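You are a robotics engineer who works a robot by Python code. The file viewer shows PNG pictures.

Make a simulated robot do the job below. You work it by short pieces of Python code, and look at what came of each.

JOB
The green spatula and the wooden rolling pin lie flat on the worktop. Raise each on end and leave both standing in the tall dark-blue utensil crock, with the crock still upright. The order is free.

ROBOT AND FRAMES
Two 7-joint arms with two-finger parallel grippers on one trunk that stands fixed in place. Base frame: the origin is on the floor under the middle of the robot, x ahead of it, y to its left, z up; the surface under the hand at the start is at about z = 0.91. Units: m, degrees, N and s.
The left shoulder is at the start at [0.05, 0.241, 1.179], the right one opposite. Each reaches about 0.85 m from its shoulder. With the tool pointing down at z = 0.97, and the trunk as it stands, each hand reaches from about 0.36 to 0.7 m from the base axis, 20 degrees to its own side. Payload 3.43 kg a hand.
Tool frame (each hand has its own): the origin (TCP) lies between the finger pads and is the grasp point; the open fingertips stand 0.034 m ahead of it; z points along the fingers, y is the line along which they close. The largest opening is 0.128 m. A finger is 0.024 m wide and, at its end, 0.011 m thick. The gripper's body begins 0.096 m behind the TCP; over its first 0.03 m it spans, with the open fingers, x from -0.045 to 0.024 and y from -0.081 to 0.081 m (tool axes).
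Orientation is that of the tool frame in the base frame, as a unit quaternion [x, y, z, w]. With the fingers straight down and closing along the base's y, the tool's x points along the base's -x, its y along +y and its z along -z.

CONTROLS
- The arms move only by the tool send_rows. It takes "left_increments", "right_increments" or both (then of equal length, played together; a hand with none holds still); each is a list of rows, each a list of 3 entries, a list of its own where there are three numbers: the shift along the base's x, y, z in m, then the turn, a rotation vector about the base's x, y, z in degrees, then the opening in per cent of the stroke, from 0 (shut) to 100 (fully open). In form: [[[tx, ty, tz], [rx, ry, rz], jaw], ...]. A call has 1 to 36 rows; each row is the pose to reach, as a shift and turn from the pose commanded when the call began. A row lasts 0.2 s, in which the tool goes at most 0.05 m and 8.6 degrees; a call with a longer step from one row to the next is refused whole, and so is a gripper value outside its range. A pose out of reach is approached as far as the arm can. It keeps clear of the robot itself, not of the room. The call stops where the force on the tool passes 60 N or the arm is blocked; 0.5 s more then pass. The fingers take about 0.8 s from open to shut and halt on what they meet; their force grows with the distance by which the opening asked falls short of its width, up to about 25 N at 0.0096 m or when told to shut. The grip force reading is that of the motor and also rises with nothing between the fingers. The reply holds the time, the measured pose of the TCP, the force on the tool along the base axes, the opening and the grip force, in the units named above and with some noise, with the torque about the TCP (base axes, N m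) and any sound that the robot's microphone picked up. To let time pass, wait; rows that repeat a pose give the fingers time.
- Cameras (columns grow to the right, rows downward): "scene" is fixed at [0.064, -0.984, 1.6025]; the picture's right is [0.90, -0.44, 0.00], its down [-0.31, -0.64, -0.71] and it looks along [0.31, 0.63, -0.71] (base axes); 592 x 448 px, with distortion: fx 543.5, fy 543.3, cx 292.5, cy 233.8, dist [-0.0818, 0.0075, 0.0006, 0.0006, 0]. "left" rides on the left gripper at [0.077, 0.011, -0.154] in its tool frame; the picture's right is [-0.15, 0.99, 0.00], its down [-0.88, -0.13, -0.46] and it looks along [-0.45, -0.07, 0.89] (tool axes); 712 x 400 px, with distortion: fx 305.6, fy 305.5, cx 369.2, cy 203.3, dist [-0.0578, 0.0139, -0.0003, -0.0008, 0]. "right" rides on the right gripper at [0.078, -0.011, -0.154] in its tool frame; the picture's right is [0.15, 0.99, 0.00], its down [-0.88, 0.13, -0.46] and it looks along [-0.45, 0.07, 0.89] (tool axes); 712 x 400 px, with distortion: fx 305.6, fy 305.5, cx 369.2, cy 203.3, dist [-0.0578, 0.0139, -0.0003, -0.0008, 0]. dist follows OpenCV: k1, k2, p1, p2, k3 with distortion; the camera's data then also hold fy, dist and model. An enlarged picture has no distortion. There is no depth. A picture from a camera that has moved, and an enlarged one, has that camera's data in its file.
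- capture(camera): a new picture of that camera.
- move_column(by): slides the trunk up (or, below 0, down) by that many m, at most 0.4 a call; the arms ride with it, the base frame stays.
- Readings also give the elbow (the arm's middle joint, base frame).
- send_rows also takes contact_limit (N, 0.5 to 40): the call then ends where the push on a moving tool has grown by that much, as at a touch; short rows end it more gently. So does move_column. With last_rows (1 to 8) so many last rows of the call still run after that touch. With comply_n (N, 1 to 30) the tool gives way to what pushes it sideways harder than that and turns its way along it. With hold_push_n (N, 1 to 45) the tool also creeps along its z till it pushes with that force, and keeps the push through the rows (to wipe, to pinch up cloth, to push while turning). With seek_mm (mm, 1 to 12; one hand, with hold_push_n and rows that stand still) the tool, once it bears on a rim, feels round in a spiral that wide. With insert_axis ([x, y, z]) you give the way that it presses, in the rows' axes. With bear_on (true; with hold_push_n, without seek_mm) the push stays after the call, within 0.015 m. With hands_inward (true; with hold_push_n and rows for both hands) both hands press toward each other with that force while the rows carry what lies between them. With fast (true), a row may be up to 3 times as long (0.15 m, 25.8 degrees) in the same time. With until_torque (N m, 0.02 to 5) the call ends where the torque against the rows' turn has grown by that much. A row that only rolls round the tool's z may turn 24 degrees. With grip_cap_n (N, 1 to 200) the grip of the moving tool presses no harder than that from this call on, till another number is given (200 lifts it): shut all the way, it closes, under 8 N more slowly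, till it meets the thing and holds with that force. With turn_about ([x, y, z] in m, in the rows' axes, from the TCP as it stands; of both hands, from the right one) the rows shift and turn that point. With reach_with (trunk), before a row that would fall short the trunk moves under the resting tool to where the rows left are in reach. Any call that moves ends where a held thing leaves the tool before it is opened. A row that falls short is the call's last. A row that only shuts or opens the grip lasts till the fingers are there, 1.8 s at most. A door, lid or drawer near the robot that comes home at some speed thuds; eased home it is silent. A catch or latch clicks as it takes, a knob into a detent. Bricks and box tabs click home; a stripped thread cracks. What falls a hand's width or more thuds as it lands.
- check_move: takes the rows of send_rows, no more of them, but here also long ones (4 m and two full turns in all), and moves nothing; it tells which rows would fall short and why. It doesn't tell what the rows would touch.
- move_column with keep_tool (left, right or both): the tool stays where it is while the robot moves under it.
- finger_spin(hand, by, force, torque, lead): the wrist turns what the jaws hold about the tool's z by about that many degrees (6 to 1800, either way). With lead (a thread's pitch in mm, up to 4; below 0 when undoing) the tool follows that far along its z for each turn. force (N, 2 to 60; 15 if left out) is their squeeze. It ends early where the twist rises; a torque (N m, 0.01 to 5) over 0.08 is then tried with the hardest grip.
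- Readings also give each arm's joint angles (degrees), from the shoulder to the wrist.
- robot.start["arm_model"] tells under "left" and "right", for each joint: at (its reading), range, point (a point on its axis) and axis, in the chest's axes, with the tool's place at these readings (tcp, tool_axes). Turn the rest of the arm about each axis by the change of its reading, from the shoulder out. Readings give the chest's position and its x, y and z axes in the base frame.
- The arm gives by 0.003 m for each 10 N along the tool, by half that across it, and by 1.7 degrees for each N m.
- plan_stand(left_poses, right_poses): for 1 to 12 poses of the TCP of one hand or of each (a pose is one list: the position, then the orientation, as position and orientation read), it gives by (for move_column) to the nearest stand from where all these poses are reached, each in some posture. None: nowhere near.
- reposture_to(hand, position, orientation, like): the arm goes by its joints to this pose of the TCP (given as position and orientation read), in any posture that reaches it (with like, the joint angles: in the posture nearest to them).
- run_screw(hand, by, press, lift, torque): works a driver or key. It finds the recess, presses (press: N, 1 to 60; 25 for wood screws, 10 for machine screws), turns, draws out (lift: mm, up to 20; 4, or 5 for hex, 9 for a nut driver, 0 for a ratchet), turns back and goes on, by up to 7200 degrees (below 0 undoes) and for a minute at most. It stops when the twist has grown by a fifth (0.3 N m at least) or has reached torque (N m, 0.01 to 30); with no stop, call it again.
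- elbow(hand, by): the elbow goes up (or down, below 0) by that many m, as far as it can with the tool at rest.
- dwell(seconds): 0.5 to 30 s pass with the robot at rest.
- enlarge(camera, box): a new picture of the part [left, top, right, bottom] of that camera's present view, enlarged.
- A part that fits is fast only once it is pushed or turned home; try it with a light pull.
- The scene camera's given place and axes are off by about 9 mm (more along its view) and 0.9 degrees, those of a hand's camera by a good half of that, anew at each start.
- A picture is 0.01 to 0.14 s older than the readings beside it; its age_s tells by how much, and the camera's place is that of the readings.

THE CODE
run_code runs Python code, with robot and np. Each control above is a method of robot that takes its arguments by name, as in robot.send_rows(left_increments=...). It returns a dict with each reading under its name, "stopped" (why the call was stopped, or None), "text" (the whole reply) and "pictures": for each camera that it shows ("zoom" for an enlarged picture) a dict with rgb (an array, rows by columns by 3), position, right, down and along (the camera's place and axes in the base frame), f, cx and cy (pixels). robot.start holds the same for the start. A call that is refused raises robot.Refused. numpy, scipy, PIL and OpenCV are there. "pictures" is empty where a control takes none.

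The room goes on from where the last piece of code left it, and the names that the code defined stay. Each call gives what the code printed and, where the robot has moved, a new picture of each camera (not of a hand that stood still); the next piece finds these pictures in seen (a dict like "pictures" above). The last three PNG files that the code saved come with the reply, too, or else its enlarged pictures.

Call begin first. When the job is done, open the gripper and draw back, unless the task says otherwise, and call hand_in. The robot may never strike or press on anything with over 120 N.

Request:
begin()

```text
The code runs in /workdir/runs/start0.
time: 0.0
left_position: [0.3062, -0.0126, 1.2362]
left_orientation: [-0.001, 1.0, -0.001, 0.0]
left_ft_force: [0.1, 0.3, 0.4]
left_wrist_torque: [0.01, 0.01, -0.03]
left_grip_width: 0.1279
left_grip_force: 0.0
left_joint angles: [129.1, 9.1, -77.8, 88.4, -50.1, 106.1, -90.4]
left_elbow: [0.2856, 0.2704, 1.3784]
right_position: [0.3803, -0.4755, 1.2413]
right_orientation: [0.0, 1.0, 0.0, 0.0]
right_ft_force: [-0.2, 0.3, -0.3]
right_wrist_torque: [0.03, 0.02, 0.01]
right_grip_width: 0.1281
right_grip_force: 0.1
right_joint angles: [127.0, -9.4, 82.6, 76.5, 55.8, 109.5, 104.4]
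right_elbow: [0.2947, -0.2109, 1.3667]
trunk travel left (down, up): [-0.35, 0.051]
chest position: [0.0009, 0.0008, 1.179]
chest axes: [[1.0, 0.0002, 0.0], [-0.0002, 1.0, 0.0], [0.0, 0.0, 1.0]]
at 0 s; pictures: scene, right, left
```

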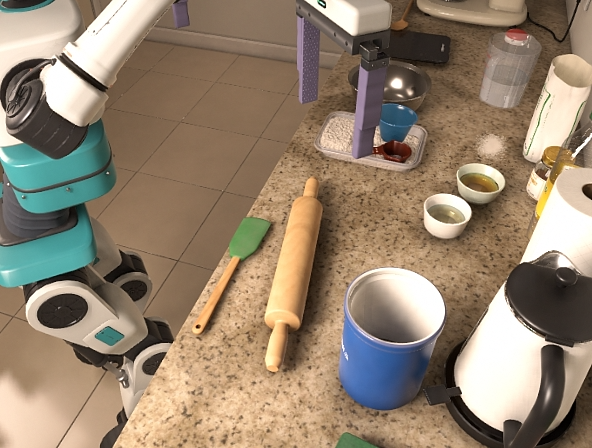

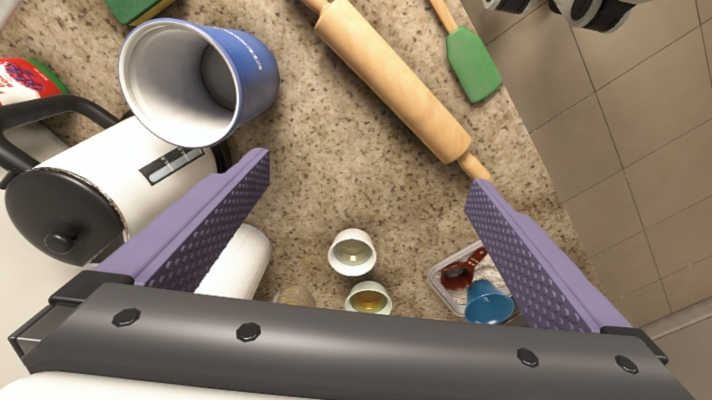

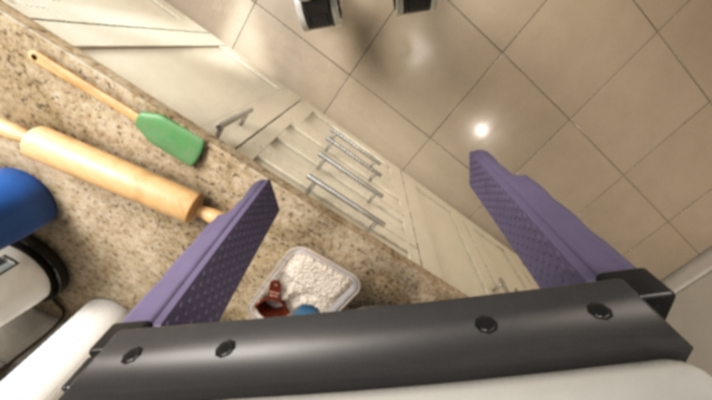

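```python
import numpy as np, cv2
from PIL import Image
print(robot.start.keys())
for k,v in robot.start['pictures'].items():
    print(k,{a:(b if a!='rgb' else b.shape) for a,b in v.items()})
print(robot.start['arm_model'])
r=robot.enlarge(camera='scene',box=[170,150,470,430])
print(r['text'])
print({a:(b if a!='rgb' else b.shape) for a,b in r['pictures']['zoom'].items()})
z1=r['pictures']['zoom']
```

```text
dict_keys(['stopped', 'text', 'time', 'left_position', 'left_orientation', 'left_ft_force', 'left_wrist_torque', 'left_grip_width', 'left_grip_force', 'left_joint angles', 'left_elbow', 'right_position', 'right_orientation', 'right_ft_force', 'right_wrist_torque', 'right_grip_width', 'right_grip_force', 'right_joint angles', 'right_elbow', 'trunk travel left (down, up)', 'chest position', 'chest axes', 'pictures', 'arm_model'])
scene {'position': array([ 0.064 , -0.984 ,  1.6025]), 'right': array([ 0.8977, -0.4405,  0.    ]), 'down': array([-0.3124, -0.6366, -0.7051]), 'along': array([ 0.3106,  0.633 , -0.7091]), 'f': 543.5, 'cx': 292.5, 'cy': 233.8, 'fy': 543.3, 'dist': array([-0.0818,  0.0075,  0.0006,  0.0006,  0.    ]), 'model': 'radial', 'age_s': 0.033, 'rgb': (448, 592, 3)}
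right {'position': array([ 0.3038, -0.488 ,  1.3949]), 'right': array([-0.1477,  0.9891, -0.002 ]), 'down': array([0.8804, 0.1324, 0.4553]), 'along': array([ 0.4506,  0.0655, -0.8903]), 'f': 305.6, 'cx': 369.2, 'cy': 203.3, 'fy': 305.5, 'dist': array([-0.0578,  0.0139, -0.0003, -0.0008,  0.    ]), 'model': 'radial', 'age_s': 0.02, 'rgb': (400, 712, 3)}
left {'position': array([ 0.2274, -0.004 ,  1.3906]), 'right': array([1.437e-01, 9.897e-01, 2.000e-04]), 'down': array([ 0.8807, -0.1279,  0.4561]), 'along': array([ 0.4514, -0.0654, -0.89  ]), 'f': 305.6, 'cx': 369.2, 'cy': 203.3, 'fy': 305.5, 'dist': array([-0.0578,  0.0139, -0.0003, -0.0008,  0.    ]), 'model': 'radial', 'age_s': 0.017, 'rgb': (400, 712, 3)}
{'left': {'at': [129.11, 9.1, -77.83, 88.41, -50.12, 106.09, -90.36], 'range': [[-66.0, 170.0], [-23.0, 147.0], [-147.0, 147.0], [2.0, 144.0], [-164.0, 164.0], [-115.0, 115.0], [-172.0, 172.0]], 'point': [[0.05, 0.1767, 0.0], [0.05, 0.2411, 0.0], [0.1213, 0.2559, 0.0579], [0.2872, 0.2709, 0.1983], [0.3033, 0.1824, 0.2374], [0.305, -0.0136, 0.2941], [0.305, -0.0136, 0.2391]], 'axis': [[0.0, -1.0, 0.0], [-0.6309, 0.0, 0.7759], [-0.7661, -0.1581, -0.6229], [0.6426, -0.2082, -0.7374], [-0.0082, 0.9605, -0.2783], [1.0, 0.0084, -0.0005], [0.0005, 0.0011, 1.0]], 'slides': [False, False, False, False, False, False, False], 'tcp': [0.3049, -0.0138, 0.0581], 'tool_axes': [[-1.0, -0.0022, 0.0005], [-0.0022, 1.0, -0.0011], [-0.0005, -0.0011, -1.0]]}, 'right': {'at': [127.0, -9.41, 82.6, 76.49, 55.75, 109.46, 104.4], 'range': [[-66.0, 170.0], [-23.0, 147.0], [-147.0, 147.0], [2.0, 144.0], [-164.0, 164.0], [-115.0, 115.0], [-172.0, 172.0]], 'point': [[0.05, -0.1768, 0.0], [0.05, -0.2412, 0.0], [0.1233, -0.2259, 0.0552], [0.2953, -0.21, 0.1881], [0.3329, -0.29, 0.2307], [0.3807, -0.4762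, 0.2987], [0.3807, -0.4763, 0.2437]], 'axis': [[0.0, -1.0, 0.0], [0.6019, 0.0, -0.7986], [0.7878, 0.1634, 0.5938], [0.6137, -0.127, -0.7793], [0.2346, -0.9131, 0.3335], [0.9686, 0.2488, 0.0], [0.0001, -0.0004, -1.0]], 'slides': [False, False, False, False, False, False, False], 'tcp': [0.3807, -0.4763, 0.0627], 'tool_axes': [[-1.0, -0.0002, -0.0001], [-0.0002, 1.0, -0.0004], [0.0001, -0.0004, -1.0]]}}
1.58 times; it has an f, cx and cy of its own
{'position': array([ 0.064 , -0.984 ,  1.6025]), 'right': array([ 0.8977, -0.4405,  0.    ]), 'down': array([-0.3124, -0.6366, -0.7051]), 'along': array([ 0.3106,  0.633 , -0.7091]), 'f': 859.8, 'cx': 251.3, 'cy': 134.1, 'age_s': 0.033, 'rgb': (450, 592, 3)}
at 0 s; pictures: 002_zoom.png
```

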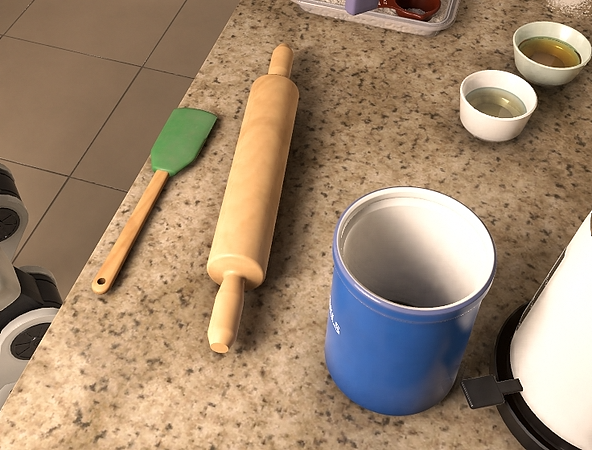

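```python
from scipy.spatial.transform import Rotation as R
def ray(c,u,v):
    fy=c.get('fy',c['f'])
    K=np.array([[c['f'],0,c['cx']],[0,fy,c['cy']],[0,0,1.]])
    d=c.get('dist',None)
    if d is None: d=np.zeros(5)
    p=cv2.undistortPoints(np.array([[[u,v]]],float),K,np.array(d,float))[0,0]
    w=p[0]*np.array(c['right'])+p[1]*np.array(c['down'])+np.array(c['along'])
    return np.array(c['position']),w/np.linalg.norm(w)
def onz(c,u,v,z):
    o,d=ray(c,u,v); return o+d*(z-o[2])/d[2]
def proj(c,P):
    P=np.atleast_2d(np.array(P,float))-c['position']
    X=np.stack([P@c['right'],P@c['down'],P@c['along']],1)
    x=X[:,0]/X[:,2];y=X[:,1]/X[:,2]
    d=c.get('dist',None)
    if d is not None:
        r2=x*x+y*y; k=1+d[0]*r2+d[1]*r2*r2+d[4]*r2**3
        x,y=x*k+2*d[2]*x*y+d[3]*(r2+2*x*x), y*k+d[2]*(r2+2*y*y)+2*d[3]*x*y
    return np.stack([c['f']*x+c['cx'],c.get('fy',c['f'])*y+c['cy']],1)
def tri(obs):
    A=np.zeros((3,3));b=np.zeros(3);rs=[]
    for c,u,v in obs:
        o,d=ray(c,u,v);M=np.eye(3)-np.outer(d,d);A+=M;b+=M@o;rs.append((o,M))
    p=np.linalg.solve(A,b)
    return p,[round(float(np.linalg.norm(M@(p-o))),4) for o,M in rs]
S0=robot.start['pictures']
np.set_printoptions(precision=4,suppress=True)
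def up(c,name,s=2,box=None):
    im=Image.fromarray(c['rgb'])
    if box: im=im.crop(box)
    im.resize((im.width*s,im.height*s),Image.LANCZOS).save(name)
up(S0['right'],'r.png');up(S0['left'],'l.png');up(S0['scene'],'s.png')
```

```text
at 0 s; pictures: r.png, l.png, s.png
```

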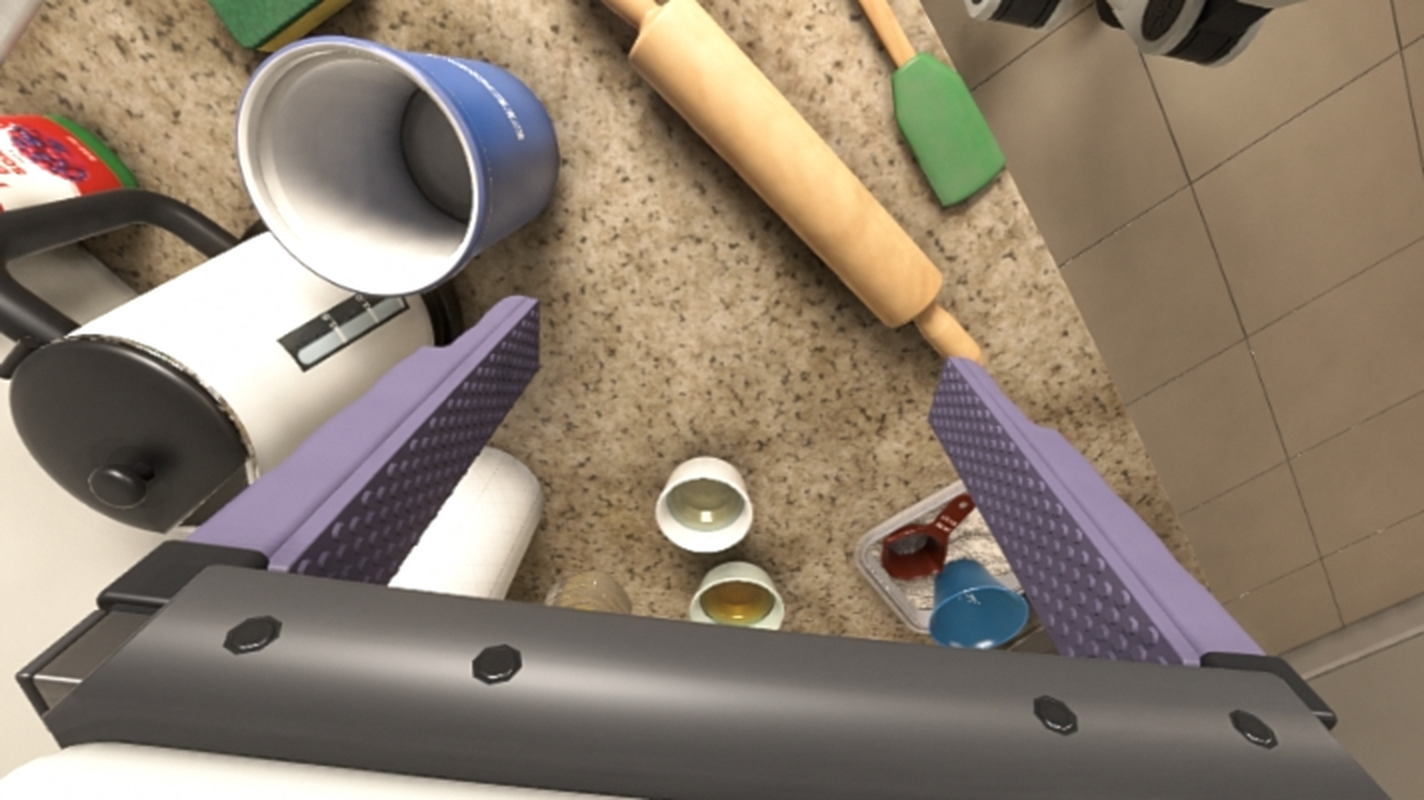

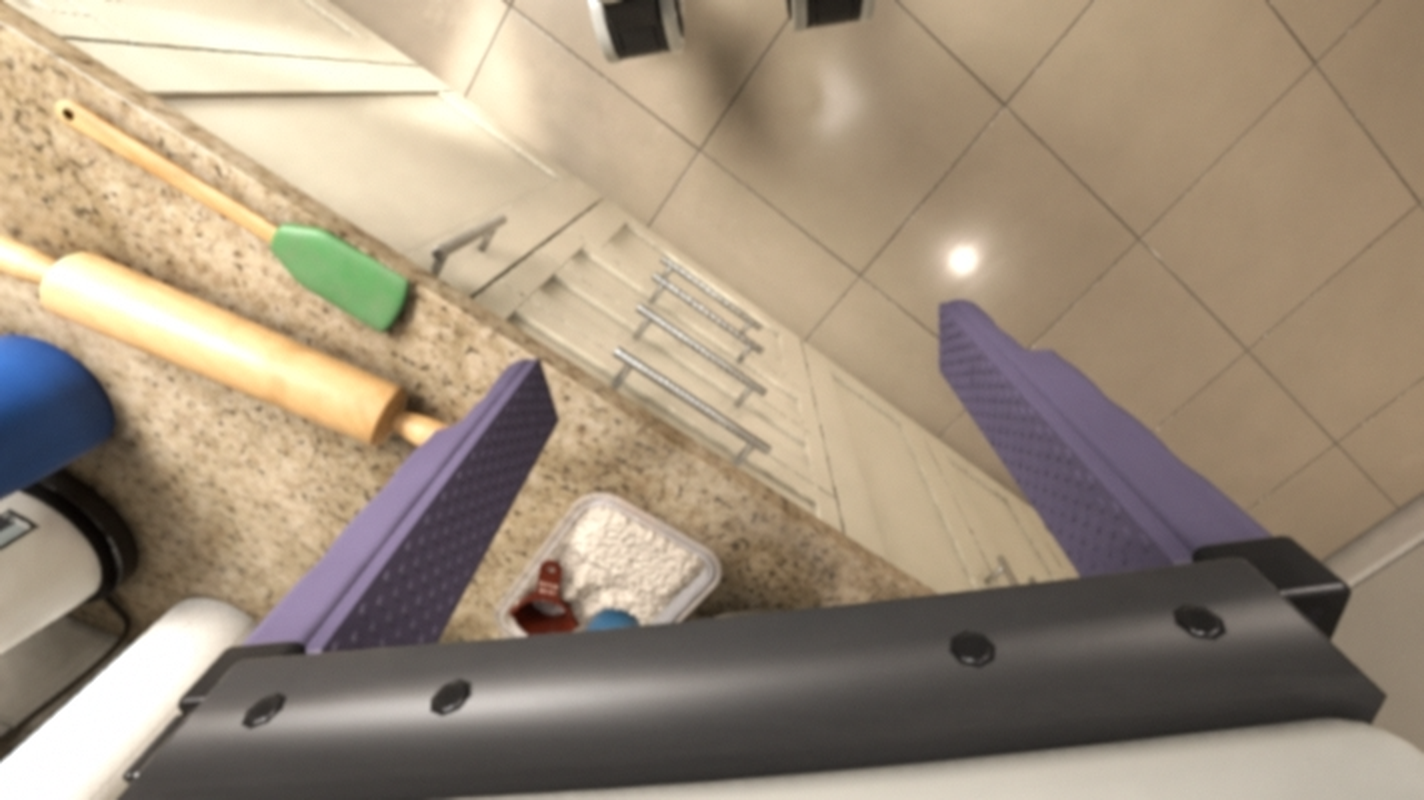

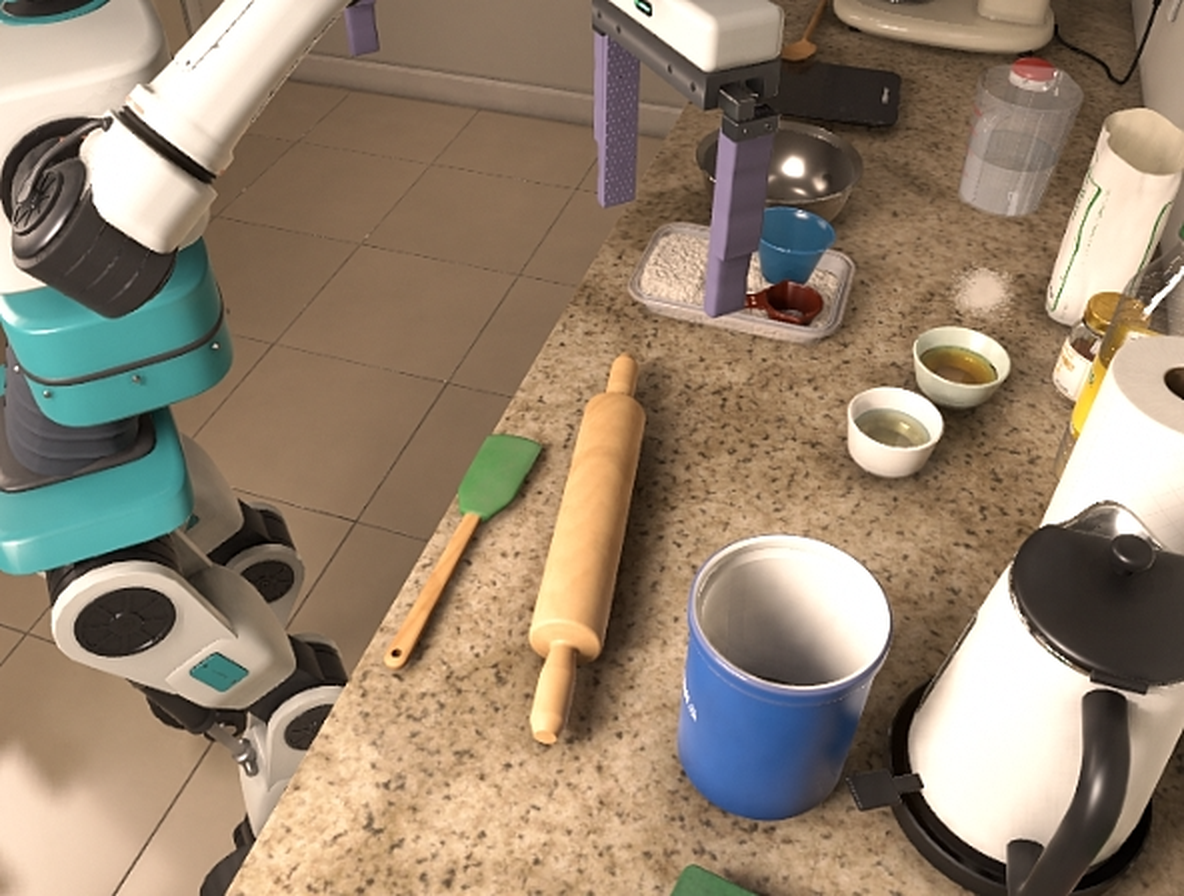

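```python
sc,rc,lc=S0['scene'],S0['right'],S0['left']
def h(c,U,V,s=2): return (c,(U+.5)/s-.5,(V+.5)/s-.5)
print('hole',tri([h(sc,396,654),h(lc,67,114)]))
print('c1',tri([h(sc,542,443),h(lc,385,329),h(rc,945,206)]), tri([h(lc,385,329),h(rc,945,206)]))
print('c2',tri([h(sc,488,436),h(lc,409,280),h(rc,1004,167)]),tri([h(lc,409,280),h(rc,1004,167)]))
print('junc',tri([h(sc,472,516),h(lc,274,237),h(rc,908,63)]),tri([h(lc,274,237),h(rc,908,63)]))
for n,o in dict(hole_s=h(sc,396,654),hole_l=h(lc,67,114),j_s=h(sc,472,516),j_r=h(rc,908,63),j_l=h(lc,274,237)).items():
    print(n,onz(*o,0.92))
for n,o in dict(pin_near=h(sc,545,738),pin_far=h(sc,624,360),body_near=h(sc,565,643),body_far=h(sc,614,410),r_bodyfar=h(rc,915,298),r_bodynear=h(rc,660,25),l_bn=h(lc,60,275),l_bf=h(lc,388,414)).items():
    print(n,onz(*o,0.94))
from scipy.optimize import least_squares
rim_s=[(689,610),(705,566),(745,540),(790,536),(840,550),(877,585),(891,622),(875,665),(835,687),(790,690),(735,672),(700,645)]
rim_r=[(237,140),(250,80),(290,45),(340,37),(400,58),(450,110),(482,175),(478,240),(445,282),(390,296),(330,283),(270,230),(245,185)]
def res(p):
    out=[]
    for c,pts in((sc,rim_s),(rc,rim_r)):
        for U,V in pts:
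            q=onz(*h(c,U,V),p[2]); out.append(np.hypot(*(q[:2]-p[:2]))-p[3])
    return out
f=least_squares(res,[.3,-.7,1.09,.06]);print(f.x,np.std(f.fun))
for U,V in [(346,682),(229,890),(690,108),(500,420)]: print('edge',onz(*h(sc,U,V),0.91))
print('crock base', [onz(*h(sc,U,V),0.91) for U,V in [(680,750),(710,800),(770,817),(820,803)]])
print('kettle lid', tri([h(sc,1133,552),h(rc,116,487)]))
```

```text
hole (array([ 0.1526, -0.4888,  0.9169]), [0.0064, 0.0064])
c1 (array([ 0.3508, -0.3211,  0.9124]), [0.0058, 0.0035, 0.0024]) (array([ 0.3536, -0.3219,  0.9132]), [0.0005, 0.0005])
c2 (array([ 0.3142, -0.2854,  0.9088]), [0.0085, 0.0045, 0.0045]) (array([ 0.318 , -0.2858,  0.9125]), [0.0004, 0.0004])
junc (array([ 0.2611, -0.3771,  0.914 ]), [0.0081, 0.0064, 0.0023]) (array([ 0.2651, -0.3765,  0.9189]), [0.0017, 0.0017])
hole_s [ 0.1459 -0.4902  0.92  ]
hole_l [ 0.1594 -0.4867  0.92  ]
j_s [ 0.2511 -0.3838  0.92  ]
j_r [ 0.2635 -0.3771  0.92  ]
j_l [ 0.2667 -0.3754  0.92  ]
pin_near [ 0.2129 -0.6168  0.94  ]
pin_far [ 0.4513 -0.278   0.94  ]
body_near [ 0.2599 -0.5503  0.94  ]
body_far [ 0.4102 -0.3372  0.94  ]
r_bodyfar [ 0.4205 -0.3343  0.94  ]
r_bodynear [ 0.2682 -0.5455  0.94  ]
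l_bn [ 0.2649 -0.5456  0.94  ]
l_bf [ 0.4197 -0.3323  0.94  ]
[ 0.3618 -0.6744  1.0693  0.0622] 0.004048858172931843
edge [ 0.1043 -0.4908  0.91  ]
edge [-0.0161 -0.614   0.91  ]
edge [0.7995 0.1923 0.91  ]
edge [ 0.3233 -0.2731  0.91  ]
crock base [array([ 0.3025, -0.6518,  0.91  ]), array([ 0.3018, -0.6953,  0.91  ]), array([ 0.3322, -0.7248,  0.91  ]), array([ 0.369 , -0.7315,  0.91  ])]
kettle lid (array([ 0.5132, -0.7719,  1.1504]), [0.005, 0.005])
at 0 s; pictures: none, as the robot has not moved
```

```python
AM=robot.start['arm_model']['right']
at=np.array(AM['at']);rng=np.array(AM['range']);PT=np.array(AM['point']);AX=np.array(AM['axis']);AX/=np.linalg.norm(AX,axis=1)[:,None]
T0=np.array(AM['tcp']);R0=np.array(AM['tool_axes']).T
chest=np.array(robot.start['chest position'])
def fk(q,ch=None):
    ch=chest if ch is None else ch
    Rm=np.eye(3);t=np.zeros(3);pts=[];axs=[]
    for i in range(7):
        pts.append(Rm@PT[i]+t+ch);axs.append(Rm@AX[i])
        Ri=R.from_rotvec(AX[i]*np.radians(q[i]-at[i])).as_matrix()
        t=t+Rm@(PT[i]-Ri@PT[i]);Rm=Rm@Ri
    return Rm@T0+t+ch,Rm@R0,np.array(pts),np.array(axs)
def ik(p,Rt,q0,ch=None,it=60):
    q=np.array(q0,float)
    for k in range(it):
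        P,Rm,pts,axs=fk(q,ch)
        e=np.r_[p-P,0.3*R.from_matrix(Rt@Rm.T).as_rotvec()]
        if np.linalg.norm(e)<2e-4:return q,True
        J=np.vstack([np.cross(axs,P-pts).T,0.3*axs.T])
        dq=J.T@np.linalg.solve(J@J.T+1e-4*np.eye(6),e)
        dq*=min(1,0.3/np.abs(dq).max())
        q=np.clip(q+np.degrees(dq),rng[:,0],rng[:,1])
    return q,False
def tool(yaw,pitch):
    # tool z heads along yaw, pitch below the horizontal (90 = down, >90 = leaning back); camera side (+x) up/forward
    y,p=np.radians([yaw,pitch]);d=np.array([np.cos(y),np.sin(y),0]);Z=np.array([0,0,1.])
    z=np.cos(p)*d-np.sin(p)*Z;x=np.sin(p)*d+np.cos(p)*Z
    return np.stack([x,np.cross(z,x),z],1)
def sols(p,Rt,n=30,ch=None):
    rs=np.random.RandomState(0);out=[]
    for k in range(n):
        q,ok=ik(np.array(p),Rt,rs.uniform(rng[:,0],rng[:,1]),ch)
        if ok: out.append(q)
    out.sort(key=lambda q:fk(q,ch)[2][3][2])
    return out
def show(name,p,Rt,ch=None):
    print(name);o=sols(p,Rt,ch=ch)
    for q in o[::max(1,len(o)//6)]: print('   ',np.round(q),'elbow',np.round(fk(q,ch)[2][3],2))
show('pin A grasp',[0.343,-0.44,0.95],tool(54.5,120))
show('pin B grasp',[0.343,-0.44,0.95],tool(234.5,120))
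show('spat grasp',[0.30,-0.34,0.945],tool(46,115))
for yw in (0,-45,-90):
    show('crock %d'%yw,[0.36,-0.675,1.14],tool(yw,30))
    show('crock hi %d'%yw,[0.36,-0.675,1.33],tool(yw,30))
```

```text
pin A grasp
    [  43.  -18.   36.  112.   99.  115. -128.] elbow [ 0.27 -0.16  0.97]
    [  43.  -18.   36.  112.  -81. -115.   52.] elbow [ 0.27 -0.16  0.97]
    [  43.  -18.   36.  112.  -81. -115.   52.] elbow [ 0.27 -0.16  0.97]
    [  47.  -23.   42.  112.   95.  109. -128.] elbow [ 0.27 -0.13  0.99]
    [  47.  -23.   42.  112.  -85. -109.   51.] elbow [ 0.27 -0.13  0.99]
    [ 101.   70. -108.  112.  -96.  111.  -14.] elbow [ 0.18 -0.52  1.2 ]
    [-36. 147.   3. 112. 115. -66. 159.] elbow [ 0.22 -0.41  1.38]
pin B grasp
    [  -5.   45.   42.  113.   80. -115.  -50.] elbow [ 0.05 -0.47  0.97]
    [-21.  56.  44. 113.  90. -99. -49.] elbow [ 0.01 -0.51  1.02]
    [-33.  62.  49. 113.  96. -90. -50.] elbow [-0.01 -0.52  1.06]
    [  91.   -2.   95.  113.  -81. -114. -164.] elbow [ 0.36 -0.25  1.18]
    [ 11. 123. -45. 113. -26.  41.  95.] elbow [ 0.04 -0.51  1.34]
    [164.  38. 137. 113.  23.  40.  53.] elbow [ 0.13 -0.44  1.4 ]
spat grasp
    [ 91.  66. -95. 124. -86. 111.  14.] elbow [ 0.2  -0.51  1.18]
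    [  97.   65. -102.  124.  -85.  108.   14.] elbow [ 0.2  -0.51  1.19]
    [ 124.   58. -135.  124.  -78.   93.   11.] elbow [ 0.2  -0.5   1.27]
    [ -52.  125.   40.  124.  104.  -90. -169.] elbow [ 0.21 -0.49  1.28]
    [ 134.   51. -147.  124.  -74.   84.    9.] elbow [ 0.21 -0.48  1.31]
    [ 134.   51. -147.  124.  106.  -84. -171.] elbow [ 0.21 -0.48  1.31]
crock 0
    [  29.   50.   66.   92. -126.  114.  -38.] elbow [ 0.15 -0.49  1.02]
    [-48.  62.  88.  92.  98. -72. 152.] elbow [-0.04 -0.52  1.09]
    [-66.  62.  95.  92. -73.  63. -30.] elbow [-0.07 -0.52  1.13]
    [102. 119. -80.  92. 114. -58. 147.] elbow [-0.08 -0.52  1.16]
    [ 110.   29.   83.   92.  -52. -115.   70.] elbow [ 0.3  -0.41  1.27]
    [ 44. 130. -66.  92.  -4.  37. -71.] elbow [-0.07 -0.49  1.32]
    [129.  28.  91.  92. -72. -99.  61.] elbow [ 0.25 -0.41  1.35]
crock hi 0
    [  69.   81.   13.   70. -106.  107.  -22.] elbow [ 0.1  -0.55  1.18]
    [-50.  89. 117.  70. -92.  98. -21.] elbow [ 0.05 -0.55  1.19]
    [-66.  89. 133.  70.  88. -97. 159.] elbow [ 0.05 -0.55  1.19]
    [ 49. 118. -24.  70. -49.  70. -30.] elbow [-0.04 -0.52  1.29]
    [ 132.   28.   64.   70.  -61. -115.   92.] elbow [ 0.24 -0.4   1.36]
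    [ 22. 143. -48.  70.   9.  59. -62.] elbow [-0.03 -0.44  1.4 ]
    [170.  23. 101.  70.  66.  79. -89.] elbow [ 0.1  -0.38  1.45]
crock -45
    [  24.   40.   51.  119. -164.  104.   -2.] elbow [ 0.15 -0.45  0.97]
    [  14.   46.   52.  119.   23. -101. -172.] elbow [ 0.11 -0.47  0.98]
    [   0.   52.   55.  119.   31.  -96. -162.] elbow [ 0.06 -0.49  1.  ]
    [ 74.   9.  65. 119. -29. -97. 122.] elbow [ 0.34 -0.31  1.1 ]
    [ -60.   64.   88.  119.   48.  -74. -136.] elbow [-0.05 -0.53  1.12]
    [ -66.   64.   91.  119.   49.  -72. -134.] elbow [-0.06 -0.53  1.13]
    [150.   6. 111. 119. -54. -39.  62.] elbow [ 0.21 -0.29  1.44]
crock hi -45
    [  61.   77.   10.   99. -141.  111.   18.] elbow [ 0.12 -0.54  1.16]
    [  -1.   89.   60.   98.   52. -101. -152.] elbow [ 0.06 -0.55  1.19]
    [ -66.   89.  124.   99. -127.  100.   28.] elbow [ 0.06 -0.55  1.19]
    [ -66.   89.  124.   98.   53. -100. -152.] elbow [ 0.06 -0.55  1.19]
    [ -66.   89.  124.   98.   53. -100. -152.] elbow [ 0.06 -0.55  1.19]
    [ 103.   14.   45.   99.  -52. -101.  127.] elbow [ 0.34 -0.33  1.26]
    [114.   5.  56.  99. 115.  89. -60.] elbow [ 0.33 -0.29  1.31]
    [ 30. 147. -30.  99. -75.  42.  39.] elbow [-0.06 -0.42  1.41]
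crock -90
    [ 47.  19.  31. 107. 126.  98.  13.] elbow [ 0.28 -0.35  1.  ]
    [ 56.   7.  41. 107. 115.  84.   5.] elbow [ 0.31 -0.29  1.02]
    [ 66.  -2.  50. 107. 107.  72.   0.] elbow [ 0.34 -0.24  1.06]
    [ -66.   92.   80.  107.   32. -113.  -92.] elbow [ 0.08 -0.55  1.19]
    [ -27.   93.   40.  107.   34. -112.  -91.] elbow [ 0.08 -0.55  1.2 ]
    [ 127.  -12.  113.  107. -164.  -12. -135.] elbow [ 0.3  -0.19  1.36]
    [130. -11. 116. 107.  -1.  11.  60.] elbow [ 0.29 -0.2   1.37]
    [159.  16. 147. 107.  90. -45. -57.] elbow [ 0.17 -0.34  1.45]
crock hi -90
    [  81.   34.    8.   87.  -52. -112. -172.] elbow [ 0.31 -0.42  1.16]
    [91. 10. 33. 87. 98. 87. -3.] elbow [ 0.35 -0.3   1.2 ]
    [95.  3. 41. 87. 90. 79. -3.] elbow [ 0.36 -0.27  1.22]
    [100.  -1.  48.  87.  83.  72.  -3.] elbow [ 0.35 -0.25  1.24]
    [ 140.  -13.  101.   87. -164.  -39. -150.] elbow [ 0.25 -0.19  1.41]
    [  1. 147.  -9.  87.  87. -81. -94.] elbow [ 0.07 -0.41  1.44]
at 0 s; pictures: none, as the robot has not moved
```

```python
from scipy.spatial.transform import Slerp
q_start=np.array(robot.start['right_joint angles'])
def ikn(p,Rt,q0,ch=None,it=25):
    # IK with null-space drift away from the limits
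    q=np.array(q0,float);mid=rng.mean(1);hw=(rng[:,1]-rng[:,0])/2
    for k in range(it):
        P,Rm,pts,axs=fk(q,ch)
        e=np.r_[p-P,0.3*R.from_matrix(Rt@Rm.T).as_rotvec()]
        J=np.vstack([np.cross(axs,P-pts).T,0.3*axs.T])
        Jp=J.T@np.linalg.inv(J@J.T+1e-5*np.eye(6))
        g=-((q-mid)/hw)**7*0.05 if k<it-8 else np.zeros(7)
        dq=Jp@e+(np.eye(7)-Jp@J)@g
        dq*=min(1,0.15/max(1e-9,np.abs(dq).max()))
        q=np.clip(q+np.degrees(dq),rng[:,0],rng[:,1])
    return q,np.linalg.norm(e)
def simpath(q,way,ch=None):
    p,Rm,_,_=fk(q,ch)
    for nm,p1,R1 in way:
        p1=np.array(p1);ang=np.degrees(R.from_matrix(R1@Rm.T).magnitude());n=int(max(2,ang/6,np.linalg.norm(p1-p)/0.02))
        sl=Slerp([0,1],R.from_matrix([Rm,R1]));em=0
        for t in np.linspace(0,1,n+1)[1:]:
            q,e=ikn(p+(p1-p)*t,sl(t).as_matrix(),q,ch);em=max(em,e)
        print('  ',nm,np.round(q),'elbow',np.round(fk(q,ch)[2][3],2),'err %.3f'%em)
        p,Rm=p1,R1
    return q
print('pin')
qq=simpath(q_start,[('over',[.335,-.45,1.1],tool(234.5,110)),('grasp',[.335,-.45,.945],tool(234.5,110)),('lift',[.335,-.45,1.15],tool(234.5,110)),('raise',[.36,-.55,1.33],tool(-110,20)),('abv',[.36,-.675,1.33],tool(-110,20)),('in',[.36,-.675,1.14],tool(-110,20)),('lean',[.35,-.71,1.13],tool(-110,38)),('back',[.38,-.6,1.22],tool(-110,38))])
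F=np.diag([-1,-1,1.])
print('spat cam down')
simpath(qq,[('over',[.30,-.34,1.1],tool(46,90)@F),('grasp',[.30,-.34,.945],tool(46,90)@F),('lift',[.33,-.40,1.15],tool(46,90)@F),('yaw',[.33,-.45,1.2],tool(0,70)@F),('raise',[.36,-.55,1.3],tool(-50,10)@F),('abv',[.36,-.65,1.3],tool(-70,0)@F),('in',[.36,-.65,1.12],tool(-70,0)@F)])
for pt in (90,100):
    show('spat cam up',[.30,-.34,.945],tool(46,pt))
    show('spat cam down',[.30,-.34,.945],tool(46,pt)@F)
for yw in (-50,-80,-110):
    show('crock %d'%yw,[0.36,-0.62,1.125],tool(yw,0))
```

```text
pin
   over [141.  -5. 107. 108.  55.  85.  37.] elbow [ 0.25 -0.23  1.42] err 0.000
   grasp [122.   2. 117. 114.  76.  73.  20.] elbow [ 0.32 -0.27  1.33] err 0.000
   lift [141.  -7. 101. 103.  54.  94.  40.] elbow [ 0.25 -0.22  1.42] err 0.000
   raise [ 88. -17.  40.  90.  55.  78.  25.] elbow [ 0.35 -0.16  1.18] err 0.035
   abv [90.  4. 41. 77. 70. 75. 24.] elbow [ 0.36 -0.27  1.19] err 0.000
   in [62. -1. 47. 93. 82. 70. 34.] elbow [ 0.33 -0.25  1.04] err 0.000
   lean [76.  6. 55. 85. 87. 77. 25.] elbow [ 0.35 -0.29  1.12] err 0.000
   back [84. -6. 45. 86. 73. 88. 26.] elbow [ 0.36 -0.22  1.16] err 0.000
spat cam down
   over [ 86. -23.  50. 127.  67. 115.  34.] elbow [ 0.34 -0.13  1.17] err 0.095
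   grasp [ 54. -23.  51. 137.  99. 115.  44.] elbow [ 0.29 -0.13  1.02] err 0.127
   lift [103. -23.  64. 110.  66. 114.  40.] elbow [ 0.33 -0.14  1.26] err 0.112
   yaw [131. -20.  81. 111.  65.  98.  85.] elbow [ 0.27 -0.15  1.38] err 0.006
   raise [ 86. -16.  44. 137. 132.  86. 124.] elbow [ 0.35 -0.17  1.17] err 0.000
   abv [ 74.  -8.  50. 124. 138.  56. 141.] elbow [ 0.35 -0.21  1.11] err 0.000
   in [ 42. -15.  61. 128. 157.  39. 154.] elbow [ 0.26 -0.17  0.96] err 0.000
spat cam up
    [ 11.  66.  -0. 135. -99. 115.  -0.] elbow [ 0.1  -0.52  1.06]
    [ 11.  66.  -1. 135. -99. 114.   0.] elbow [ 0.09 -0.52  1.06]
    [ 11.  69.  -2. 135. -98. 112.   0.] elbow [ 0.09 -0.53  1.07]
    [ 105.   87. -105.  136.  -89.   90.    2.] elbow [ 0.08 -0.55  1.18]
    [ 113.   87. -113.  136.  -89.   89.    2.] elbow [ 0.08 -0.55  1.18]
    [ 146.   86. -147.  136.  -88.   87.    2.] elbow [ 0.08 -0.55  1.2 ]
    [-32.  95.  30. 135. -88.  86.   2.] elbow [ 0.08 -0.55  1.2 ]
    [ 140.  -23.  141.  135. -113.  -44.   53.] elbow [ 0.25 -0.13  1.39]
spat cam down
    [  11.   66.   -0.  135.   81. -115.   -0.] elbow [ 0.1  -0.52  1.06]
    [  13.   74.   -6.  135.   84. -106.    1.] elbow [ 0.09 -0.54  1.1 ]
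    [ 19.  82. -16. 135.  87. -98.   2.] elbow [ 0.09 -0.55  1.14]
    [ 117.   87. -117.  135.   91.  -89.    2.] elbow [ 0.08 -0.55  1.19]
    [-13. 138.  -8. 135. -65.  42. 171.] elbow [ 0.12 -0.45  1.4 ]
    [-15. 147. -11. 135. 124. -34. -17.] elbow [ 0.14 -0.41  1.42]
spat cam up
    [ 39.  71. -34. 132. -95. 115.   7.] elbow [ 0.14 -0.53  1.1 ]
    [ 39.  71. -34. 132. -95. 115.   7.] elbow [ 0.14 -0.53  1.1 ]
    [ 102.   78. -103.  132.  -88.   97.    8.] elbow [ 0.13 -0.54  1.19]
    [ 121.   76. -124.  132.  -86.   92.    7.] elbow [ 0.13 -0.54  1.22]
    [ 141.   70. -147.  132.  -82.   84.    6.] elbow [ 0.14 -0.53  1.26]
    [-22. 147.  -0. 132. -59.  46.  -8.] elbow [ 0.17 -0.41  1.41]
spat cam down
    [  40.   70.  -34.  132.   85. -115.    7.] elbow [ 0.14 -0.53  1.1 ]
    [  48.   74.  -44.  132.   86. -111.    7.] elbow [ 0.14 -0.53  1.12]
    [ 109.   77. -111.  132.   93.  -96.    7.] elbow [ 0.13 -0.54  1.2 ]
    [-30. 117.  20. 132. 101. -75.   5.] elbow [ 0.14 -0.51  1.3 ]
    [-22. 147.  -0. 132. 121. -46.  -8.] elbow [ 0.17 -0.41  1.41]
crock -50
    [ 12.   5.  53. 137.   3. -59. 172.] elbow [ 0.13 -0.29  0.88]
    [   1.   14.   49.  137.   -0.  -59. -172.] elbow [ 0.07 -0.33  0.88]
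    [  -6.   20.   47.  137.   -3.  -59. -160.] elbow [ 0.03 -0.36  0.89]
    [ 40. -11.  69. 137.  10. -63. 134.] elbow [ 0.25 -0.2   0.95]
    [ 55. -15.  79. 137.  12. -66. 117.] elbow [ 0.3  -0.18  1.01]
    [-60.  56.  58. 137. -12. -67. -98.] elbow [-0.08 -0.51  1.09]
    [ 88. -15. 102. 137.  12. -73.  83.] elbow [ 0.36 -0.18  1.17]
    [ -1. 135. -48. 137.  -7. -81. -27.] elbow [ 0.07 -0.47  1.39]
crock -80
    [ 10.  23.  21. 126. 128.  82.  38.] elbow [ 0.12 -0.37  0.9 ]
    [ 26.  -7.  37. 126. 120.  53.  18.] elbow [ 0.2  -0.22  0.91]
    [   7.   30.   18.  126.  -49.  -88. -137.] elbow [ 0.1  -0.4   0.92]
    [ 30. -11.  41. 126. 120.  48.  14.] elbow [ 0.22 -0.19  0.92]
    [ 32. -13.  43. 126. 120.  45.  12.] elbow [ 0.22 -0.18  0.93]
    [  32.  -14.   43.  126.  -60.  -45. -169.] elbow [ 0.22 -0.18  0.93]
    [  35.  -17.   47.  126.  -60.  -41. -172.] elbow [ 0.24 -0.16  0.94]
    [   1.   48.   12.  126.  -38. -101. -123.] elbow [ 0.07 -0.47  0.97]
    [   0.   51.   11.  126.  -37. -103. -121.] elbow [ 0.07 -0.48  0.98]
    [  -1.   53.   10.  126.  -35. -104. -119.] elbow [ 0.07 -0.49  0.99]
    [125. -14. 136. 126.  60. -48.  12.] elbow [ 0.31 -0.18  1.34]
crock -110
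    [ 31.  16.  15. 100.  95.  93.  47.] elbow [ 0.22 -0.33  0.93]
    [ 29.  23.  10. 100. 101. 100.  48.] elbow [ 0.21 -0.36  0.94]
    [ 28.  27.   6. 100. 105. 104.  49.] elbow [ 0.2  -0.38  0.95]
    [ 45. -11.  42. 100.  67.  62.  52.] elbow [ 0.28 -0.2   0.97]
    [  50.  -16.   50.  100. -121.  -55. -125.] elbow [ 0.29 -0.17  1.  ]
    [105. -21. 119. 100. -40.  44. 127.] elbow [ 0.34 -0.14  1.25]
    [125.  -3. 147. 100. 107. -67. -35.] elbow [ 0.31 -0.23  1.34]
at 0 s; pictures: none, as the robot has not moved
```

```python
st=dict(robot.start)
JAW={'right':100.,'left':100.}
def upd(r):
    for k,v in r.items():
        if k not in('pictures',): st[k]=v
    return r
def pose(hand='right'):
    return np.array(st[hand+'_position']),R.from_quat(st[hand+'_orientation']).as_matrix()
def mkrows(way,hand='right',v=0.025,w=5.0,jaw=None,hold=0):
    p0,Rm0=pose(hand);p,Rm=p0,Rm0;rows=[];j=JAW[hand] if jaw is None else jaw
    for p1,R1 in way:
        p1=p if p1 is None else np.array(p1,float);R1=Rm if R1 is None else R1
        ang=np.degrees(R.from_matrix(R1@Rm.T).magnitude());n=int(max(1,np.ceil(ang/w),np.ceil(np.linalg.norm(p1-p)/v)))
        sl=Slerp([0,1],R.from_matrix([Rm,R1]))
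        for t in np.linspace(0,1,n+1)[1:]:
            rows.append([(p+(p1-p)*t-p0).tolist(),np.degrees((sl(t)*R.from_matrix(Rm0).inv()).as_rotvec()).tolist(),float(j)])
        p,Rm=p1,R1
    rows+= [rows[-1]]*hold
    return rows
def rep(r,hand='right'):
    p,Rm=pose(hand)
    z=Rm[:,2]
    print('stop:',r.get('stopped'),'| p',p,'z',z,'x',Rm[:,0],'\n   F',st[hand+'_ft_force'],'T',st[hand+'_wrist_torque'],'w',st[hand+'_grip_width'],'gf',st[hand+'_grip_force'],'q',st[hand+'_joint angles'],'el',st[hand+'_elbow'],'chest',st['chest position'])
    for l in r['text'].split('\n'):
        if not l.startswith(('left_','right_','time','trunk travel','chest')): print('   >',l)
def go(way,hand='right',v=0.025,w=5.0,jaw=None,hold=0,**kw):
    rows=mkrows(way,hand,v,w,jaw,hold)
    assert len(rows)<=36,len(rows)
    r=upd(robot.send_rows(**{hand+'_increments':rows},**kw))
    if jaw is not None: JAW[hand]=jaw
    rep(r,hand);return r
def chk(way,hand='right',v=0.05,w=8.5):
    rows=mkrows(way,hand,v,w)
    if len(rows)>36: rows=mkrows(way,hand,v*3,w*3)
    r=robot.check_move(**{hand+'_increments':rows});print(len(rows),r['text']);return r
def cap(cam):
    return robot.capture(camera=cam)['pictures'][cam]
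chk([([.335,-.45,1.18],tool(234.5,105)),([.335,-.45,.945],tool(234.5,110)),([.335,-.45,1.12],tool(234.5,110)),([.37,-.60,1.33],tool(-100,20)),([.36,-.675,1.33],tool(-100,20)),([.36,-.675,1.14],tool(-100,20))])
r=go([([.335,-.45,1.18],tool(234.5,105))])
```

```text
33 every row is in reach
stop: None | p [ 0.3359 -0.4511  1.1806] z [ 0.1521  0.2074 -0.9664] x [-0.5626 -0.7857 -0.2572] 
   F [-0.1, 0.3, 0.3] T [0.02, 0.01, 0.03] w 0.1281 gf 0.0 q [140.8, -10.5, 98.6, 98.8, 50.7, 96.7, 43.5] el [0.2464, -0.206, 1.4161] chest [0.001, 0.0009, 1.1791]
   > right joints allow a turn about the tool's z of: [140.0, -240.0]
at 3 s; pictures: scene, right
```

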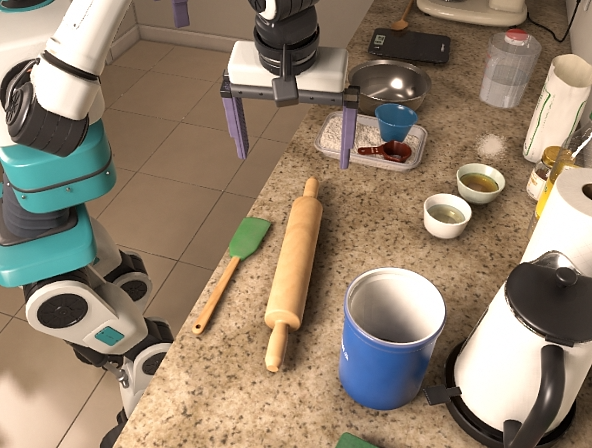

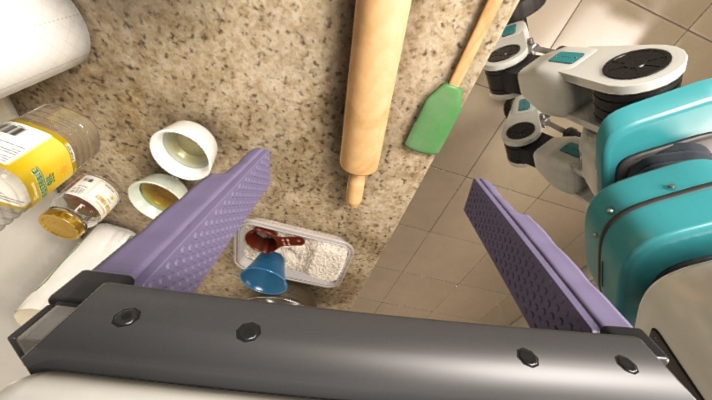

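```python
V1=seen['right'];V1s=seen['scene']
r=go([([.31,-.50,1.19],tool(234.5,78))],hold=1)
V2=cap('right');V2s=cap('scene')
r=go([([.34,-.66,1.22],tool(250,75))],hold=1)
V3=cap('right');V3s=cap('scene')
up(V1,'v1.png');up(V2,'v2.png');up(V3,'v3.png')
```

```text
stop: None | p [ 0.3102 -0.4989  1.1902] z [-0.1217 -0.1678 -0.9783] x [-0.5684 -0.7962  0.2073] 
   F [0.8, 0.2, -0.7] T [-0.01, -0.01, 0.02] w 0.1281 gf 0.1 q [143.5, -15.5, 106.0, 96.7, 29.4, 80.1, 54.5] el [0.2329, -0.1752, 1.4195] chest [0.0008, 0.0008, 1.179]
   > right joints allow a turn about the tool's z of: [30.0, -250.0]
stop: None | p [ 0.3399 -0.6594  1.2194] z [-0.0896 -0.2419 -0.9662] x [-0.3296 -0.9082  0.258 ] 
   F [-0.1, 0.6, -0.3] T [0.01, 0.04, 0.01] w 0.1281 gf 0.1 q [141.3, 13.0, 105.9, 60.6, 23.6, 83.3, 41.7] el [0.24, -0.3305, 1.4065] chest [0.001, 0.0006, 1.179]
   > right joints allow a turn about the tool's z of: [140.0, -240.0]
at 7 s; pictures: scene, right, v1.png, v2.png, v3.png
```

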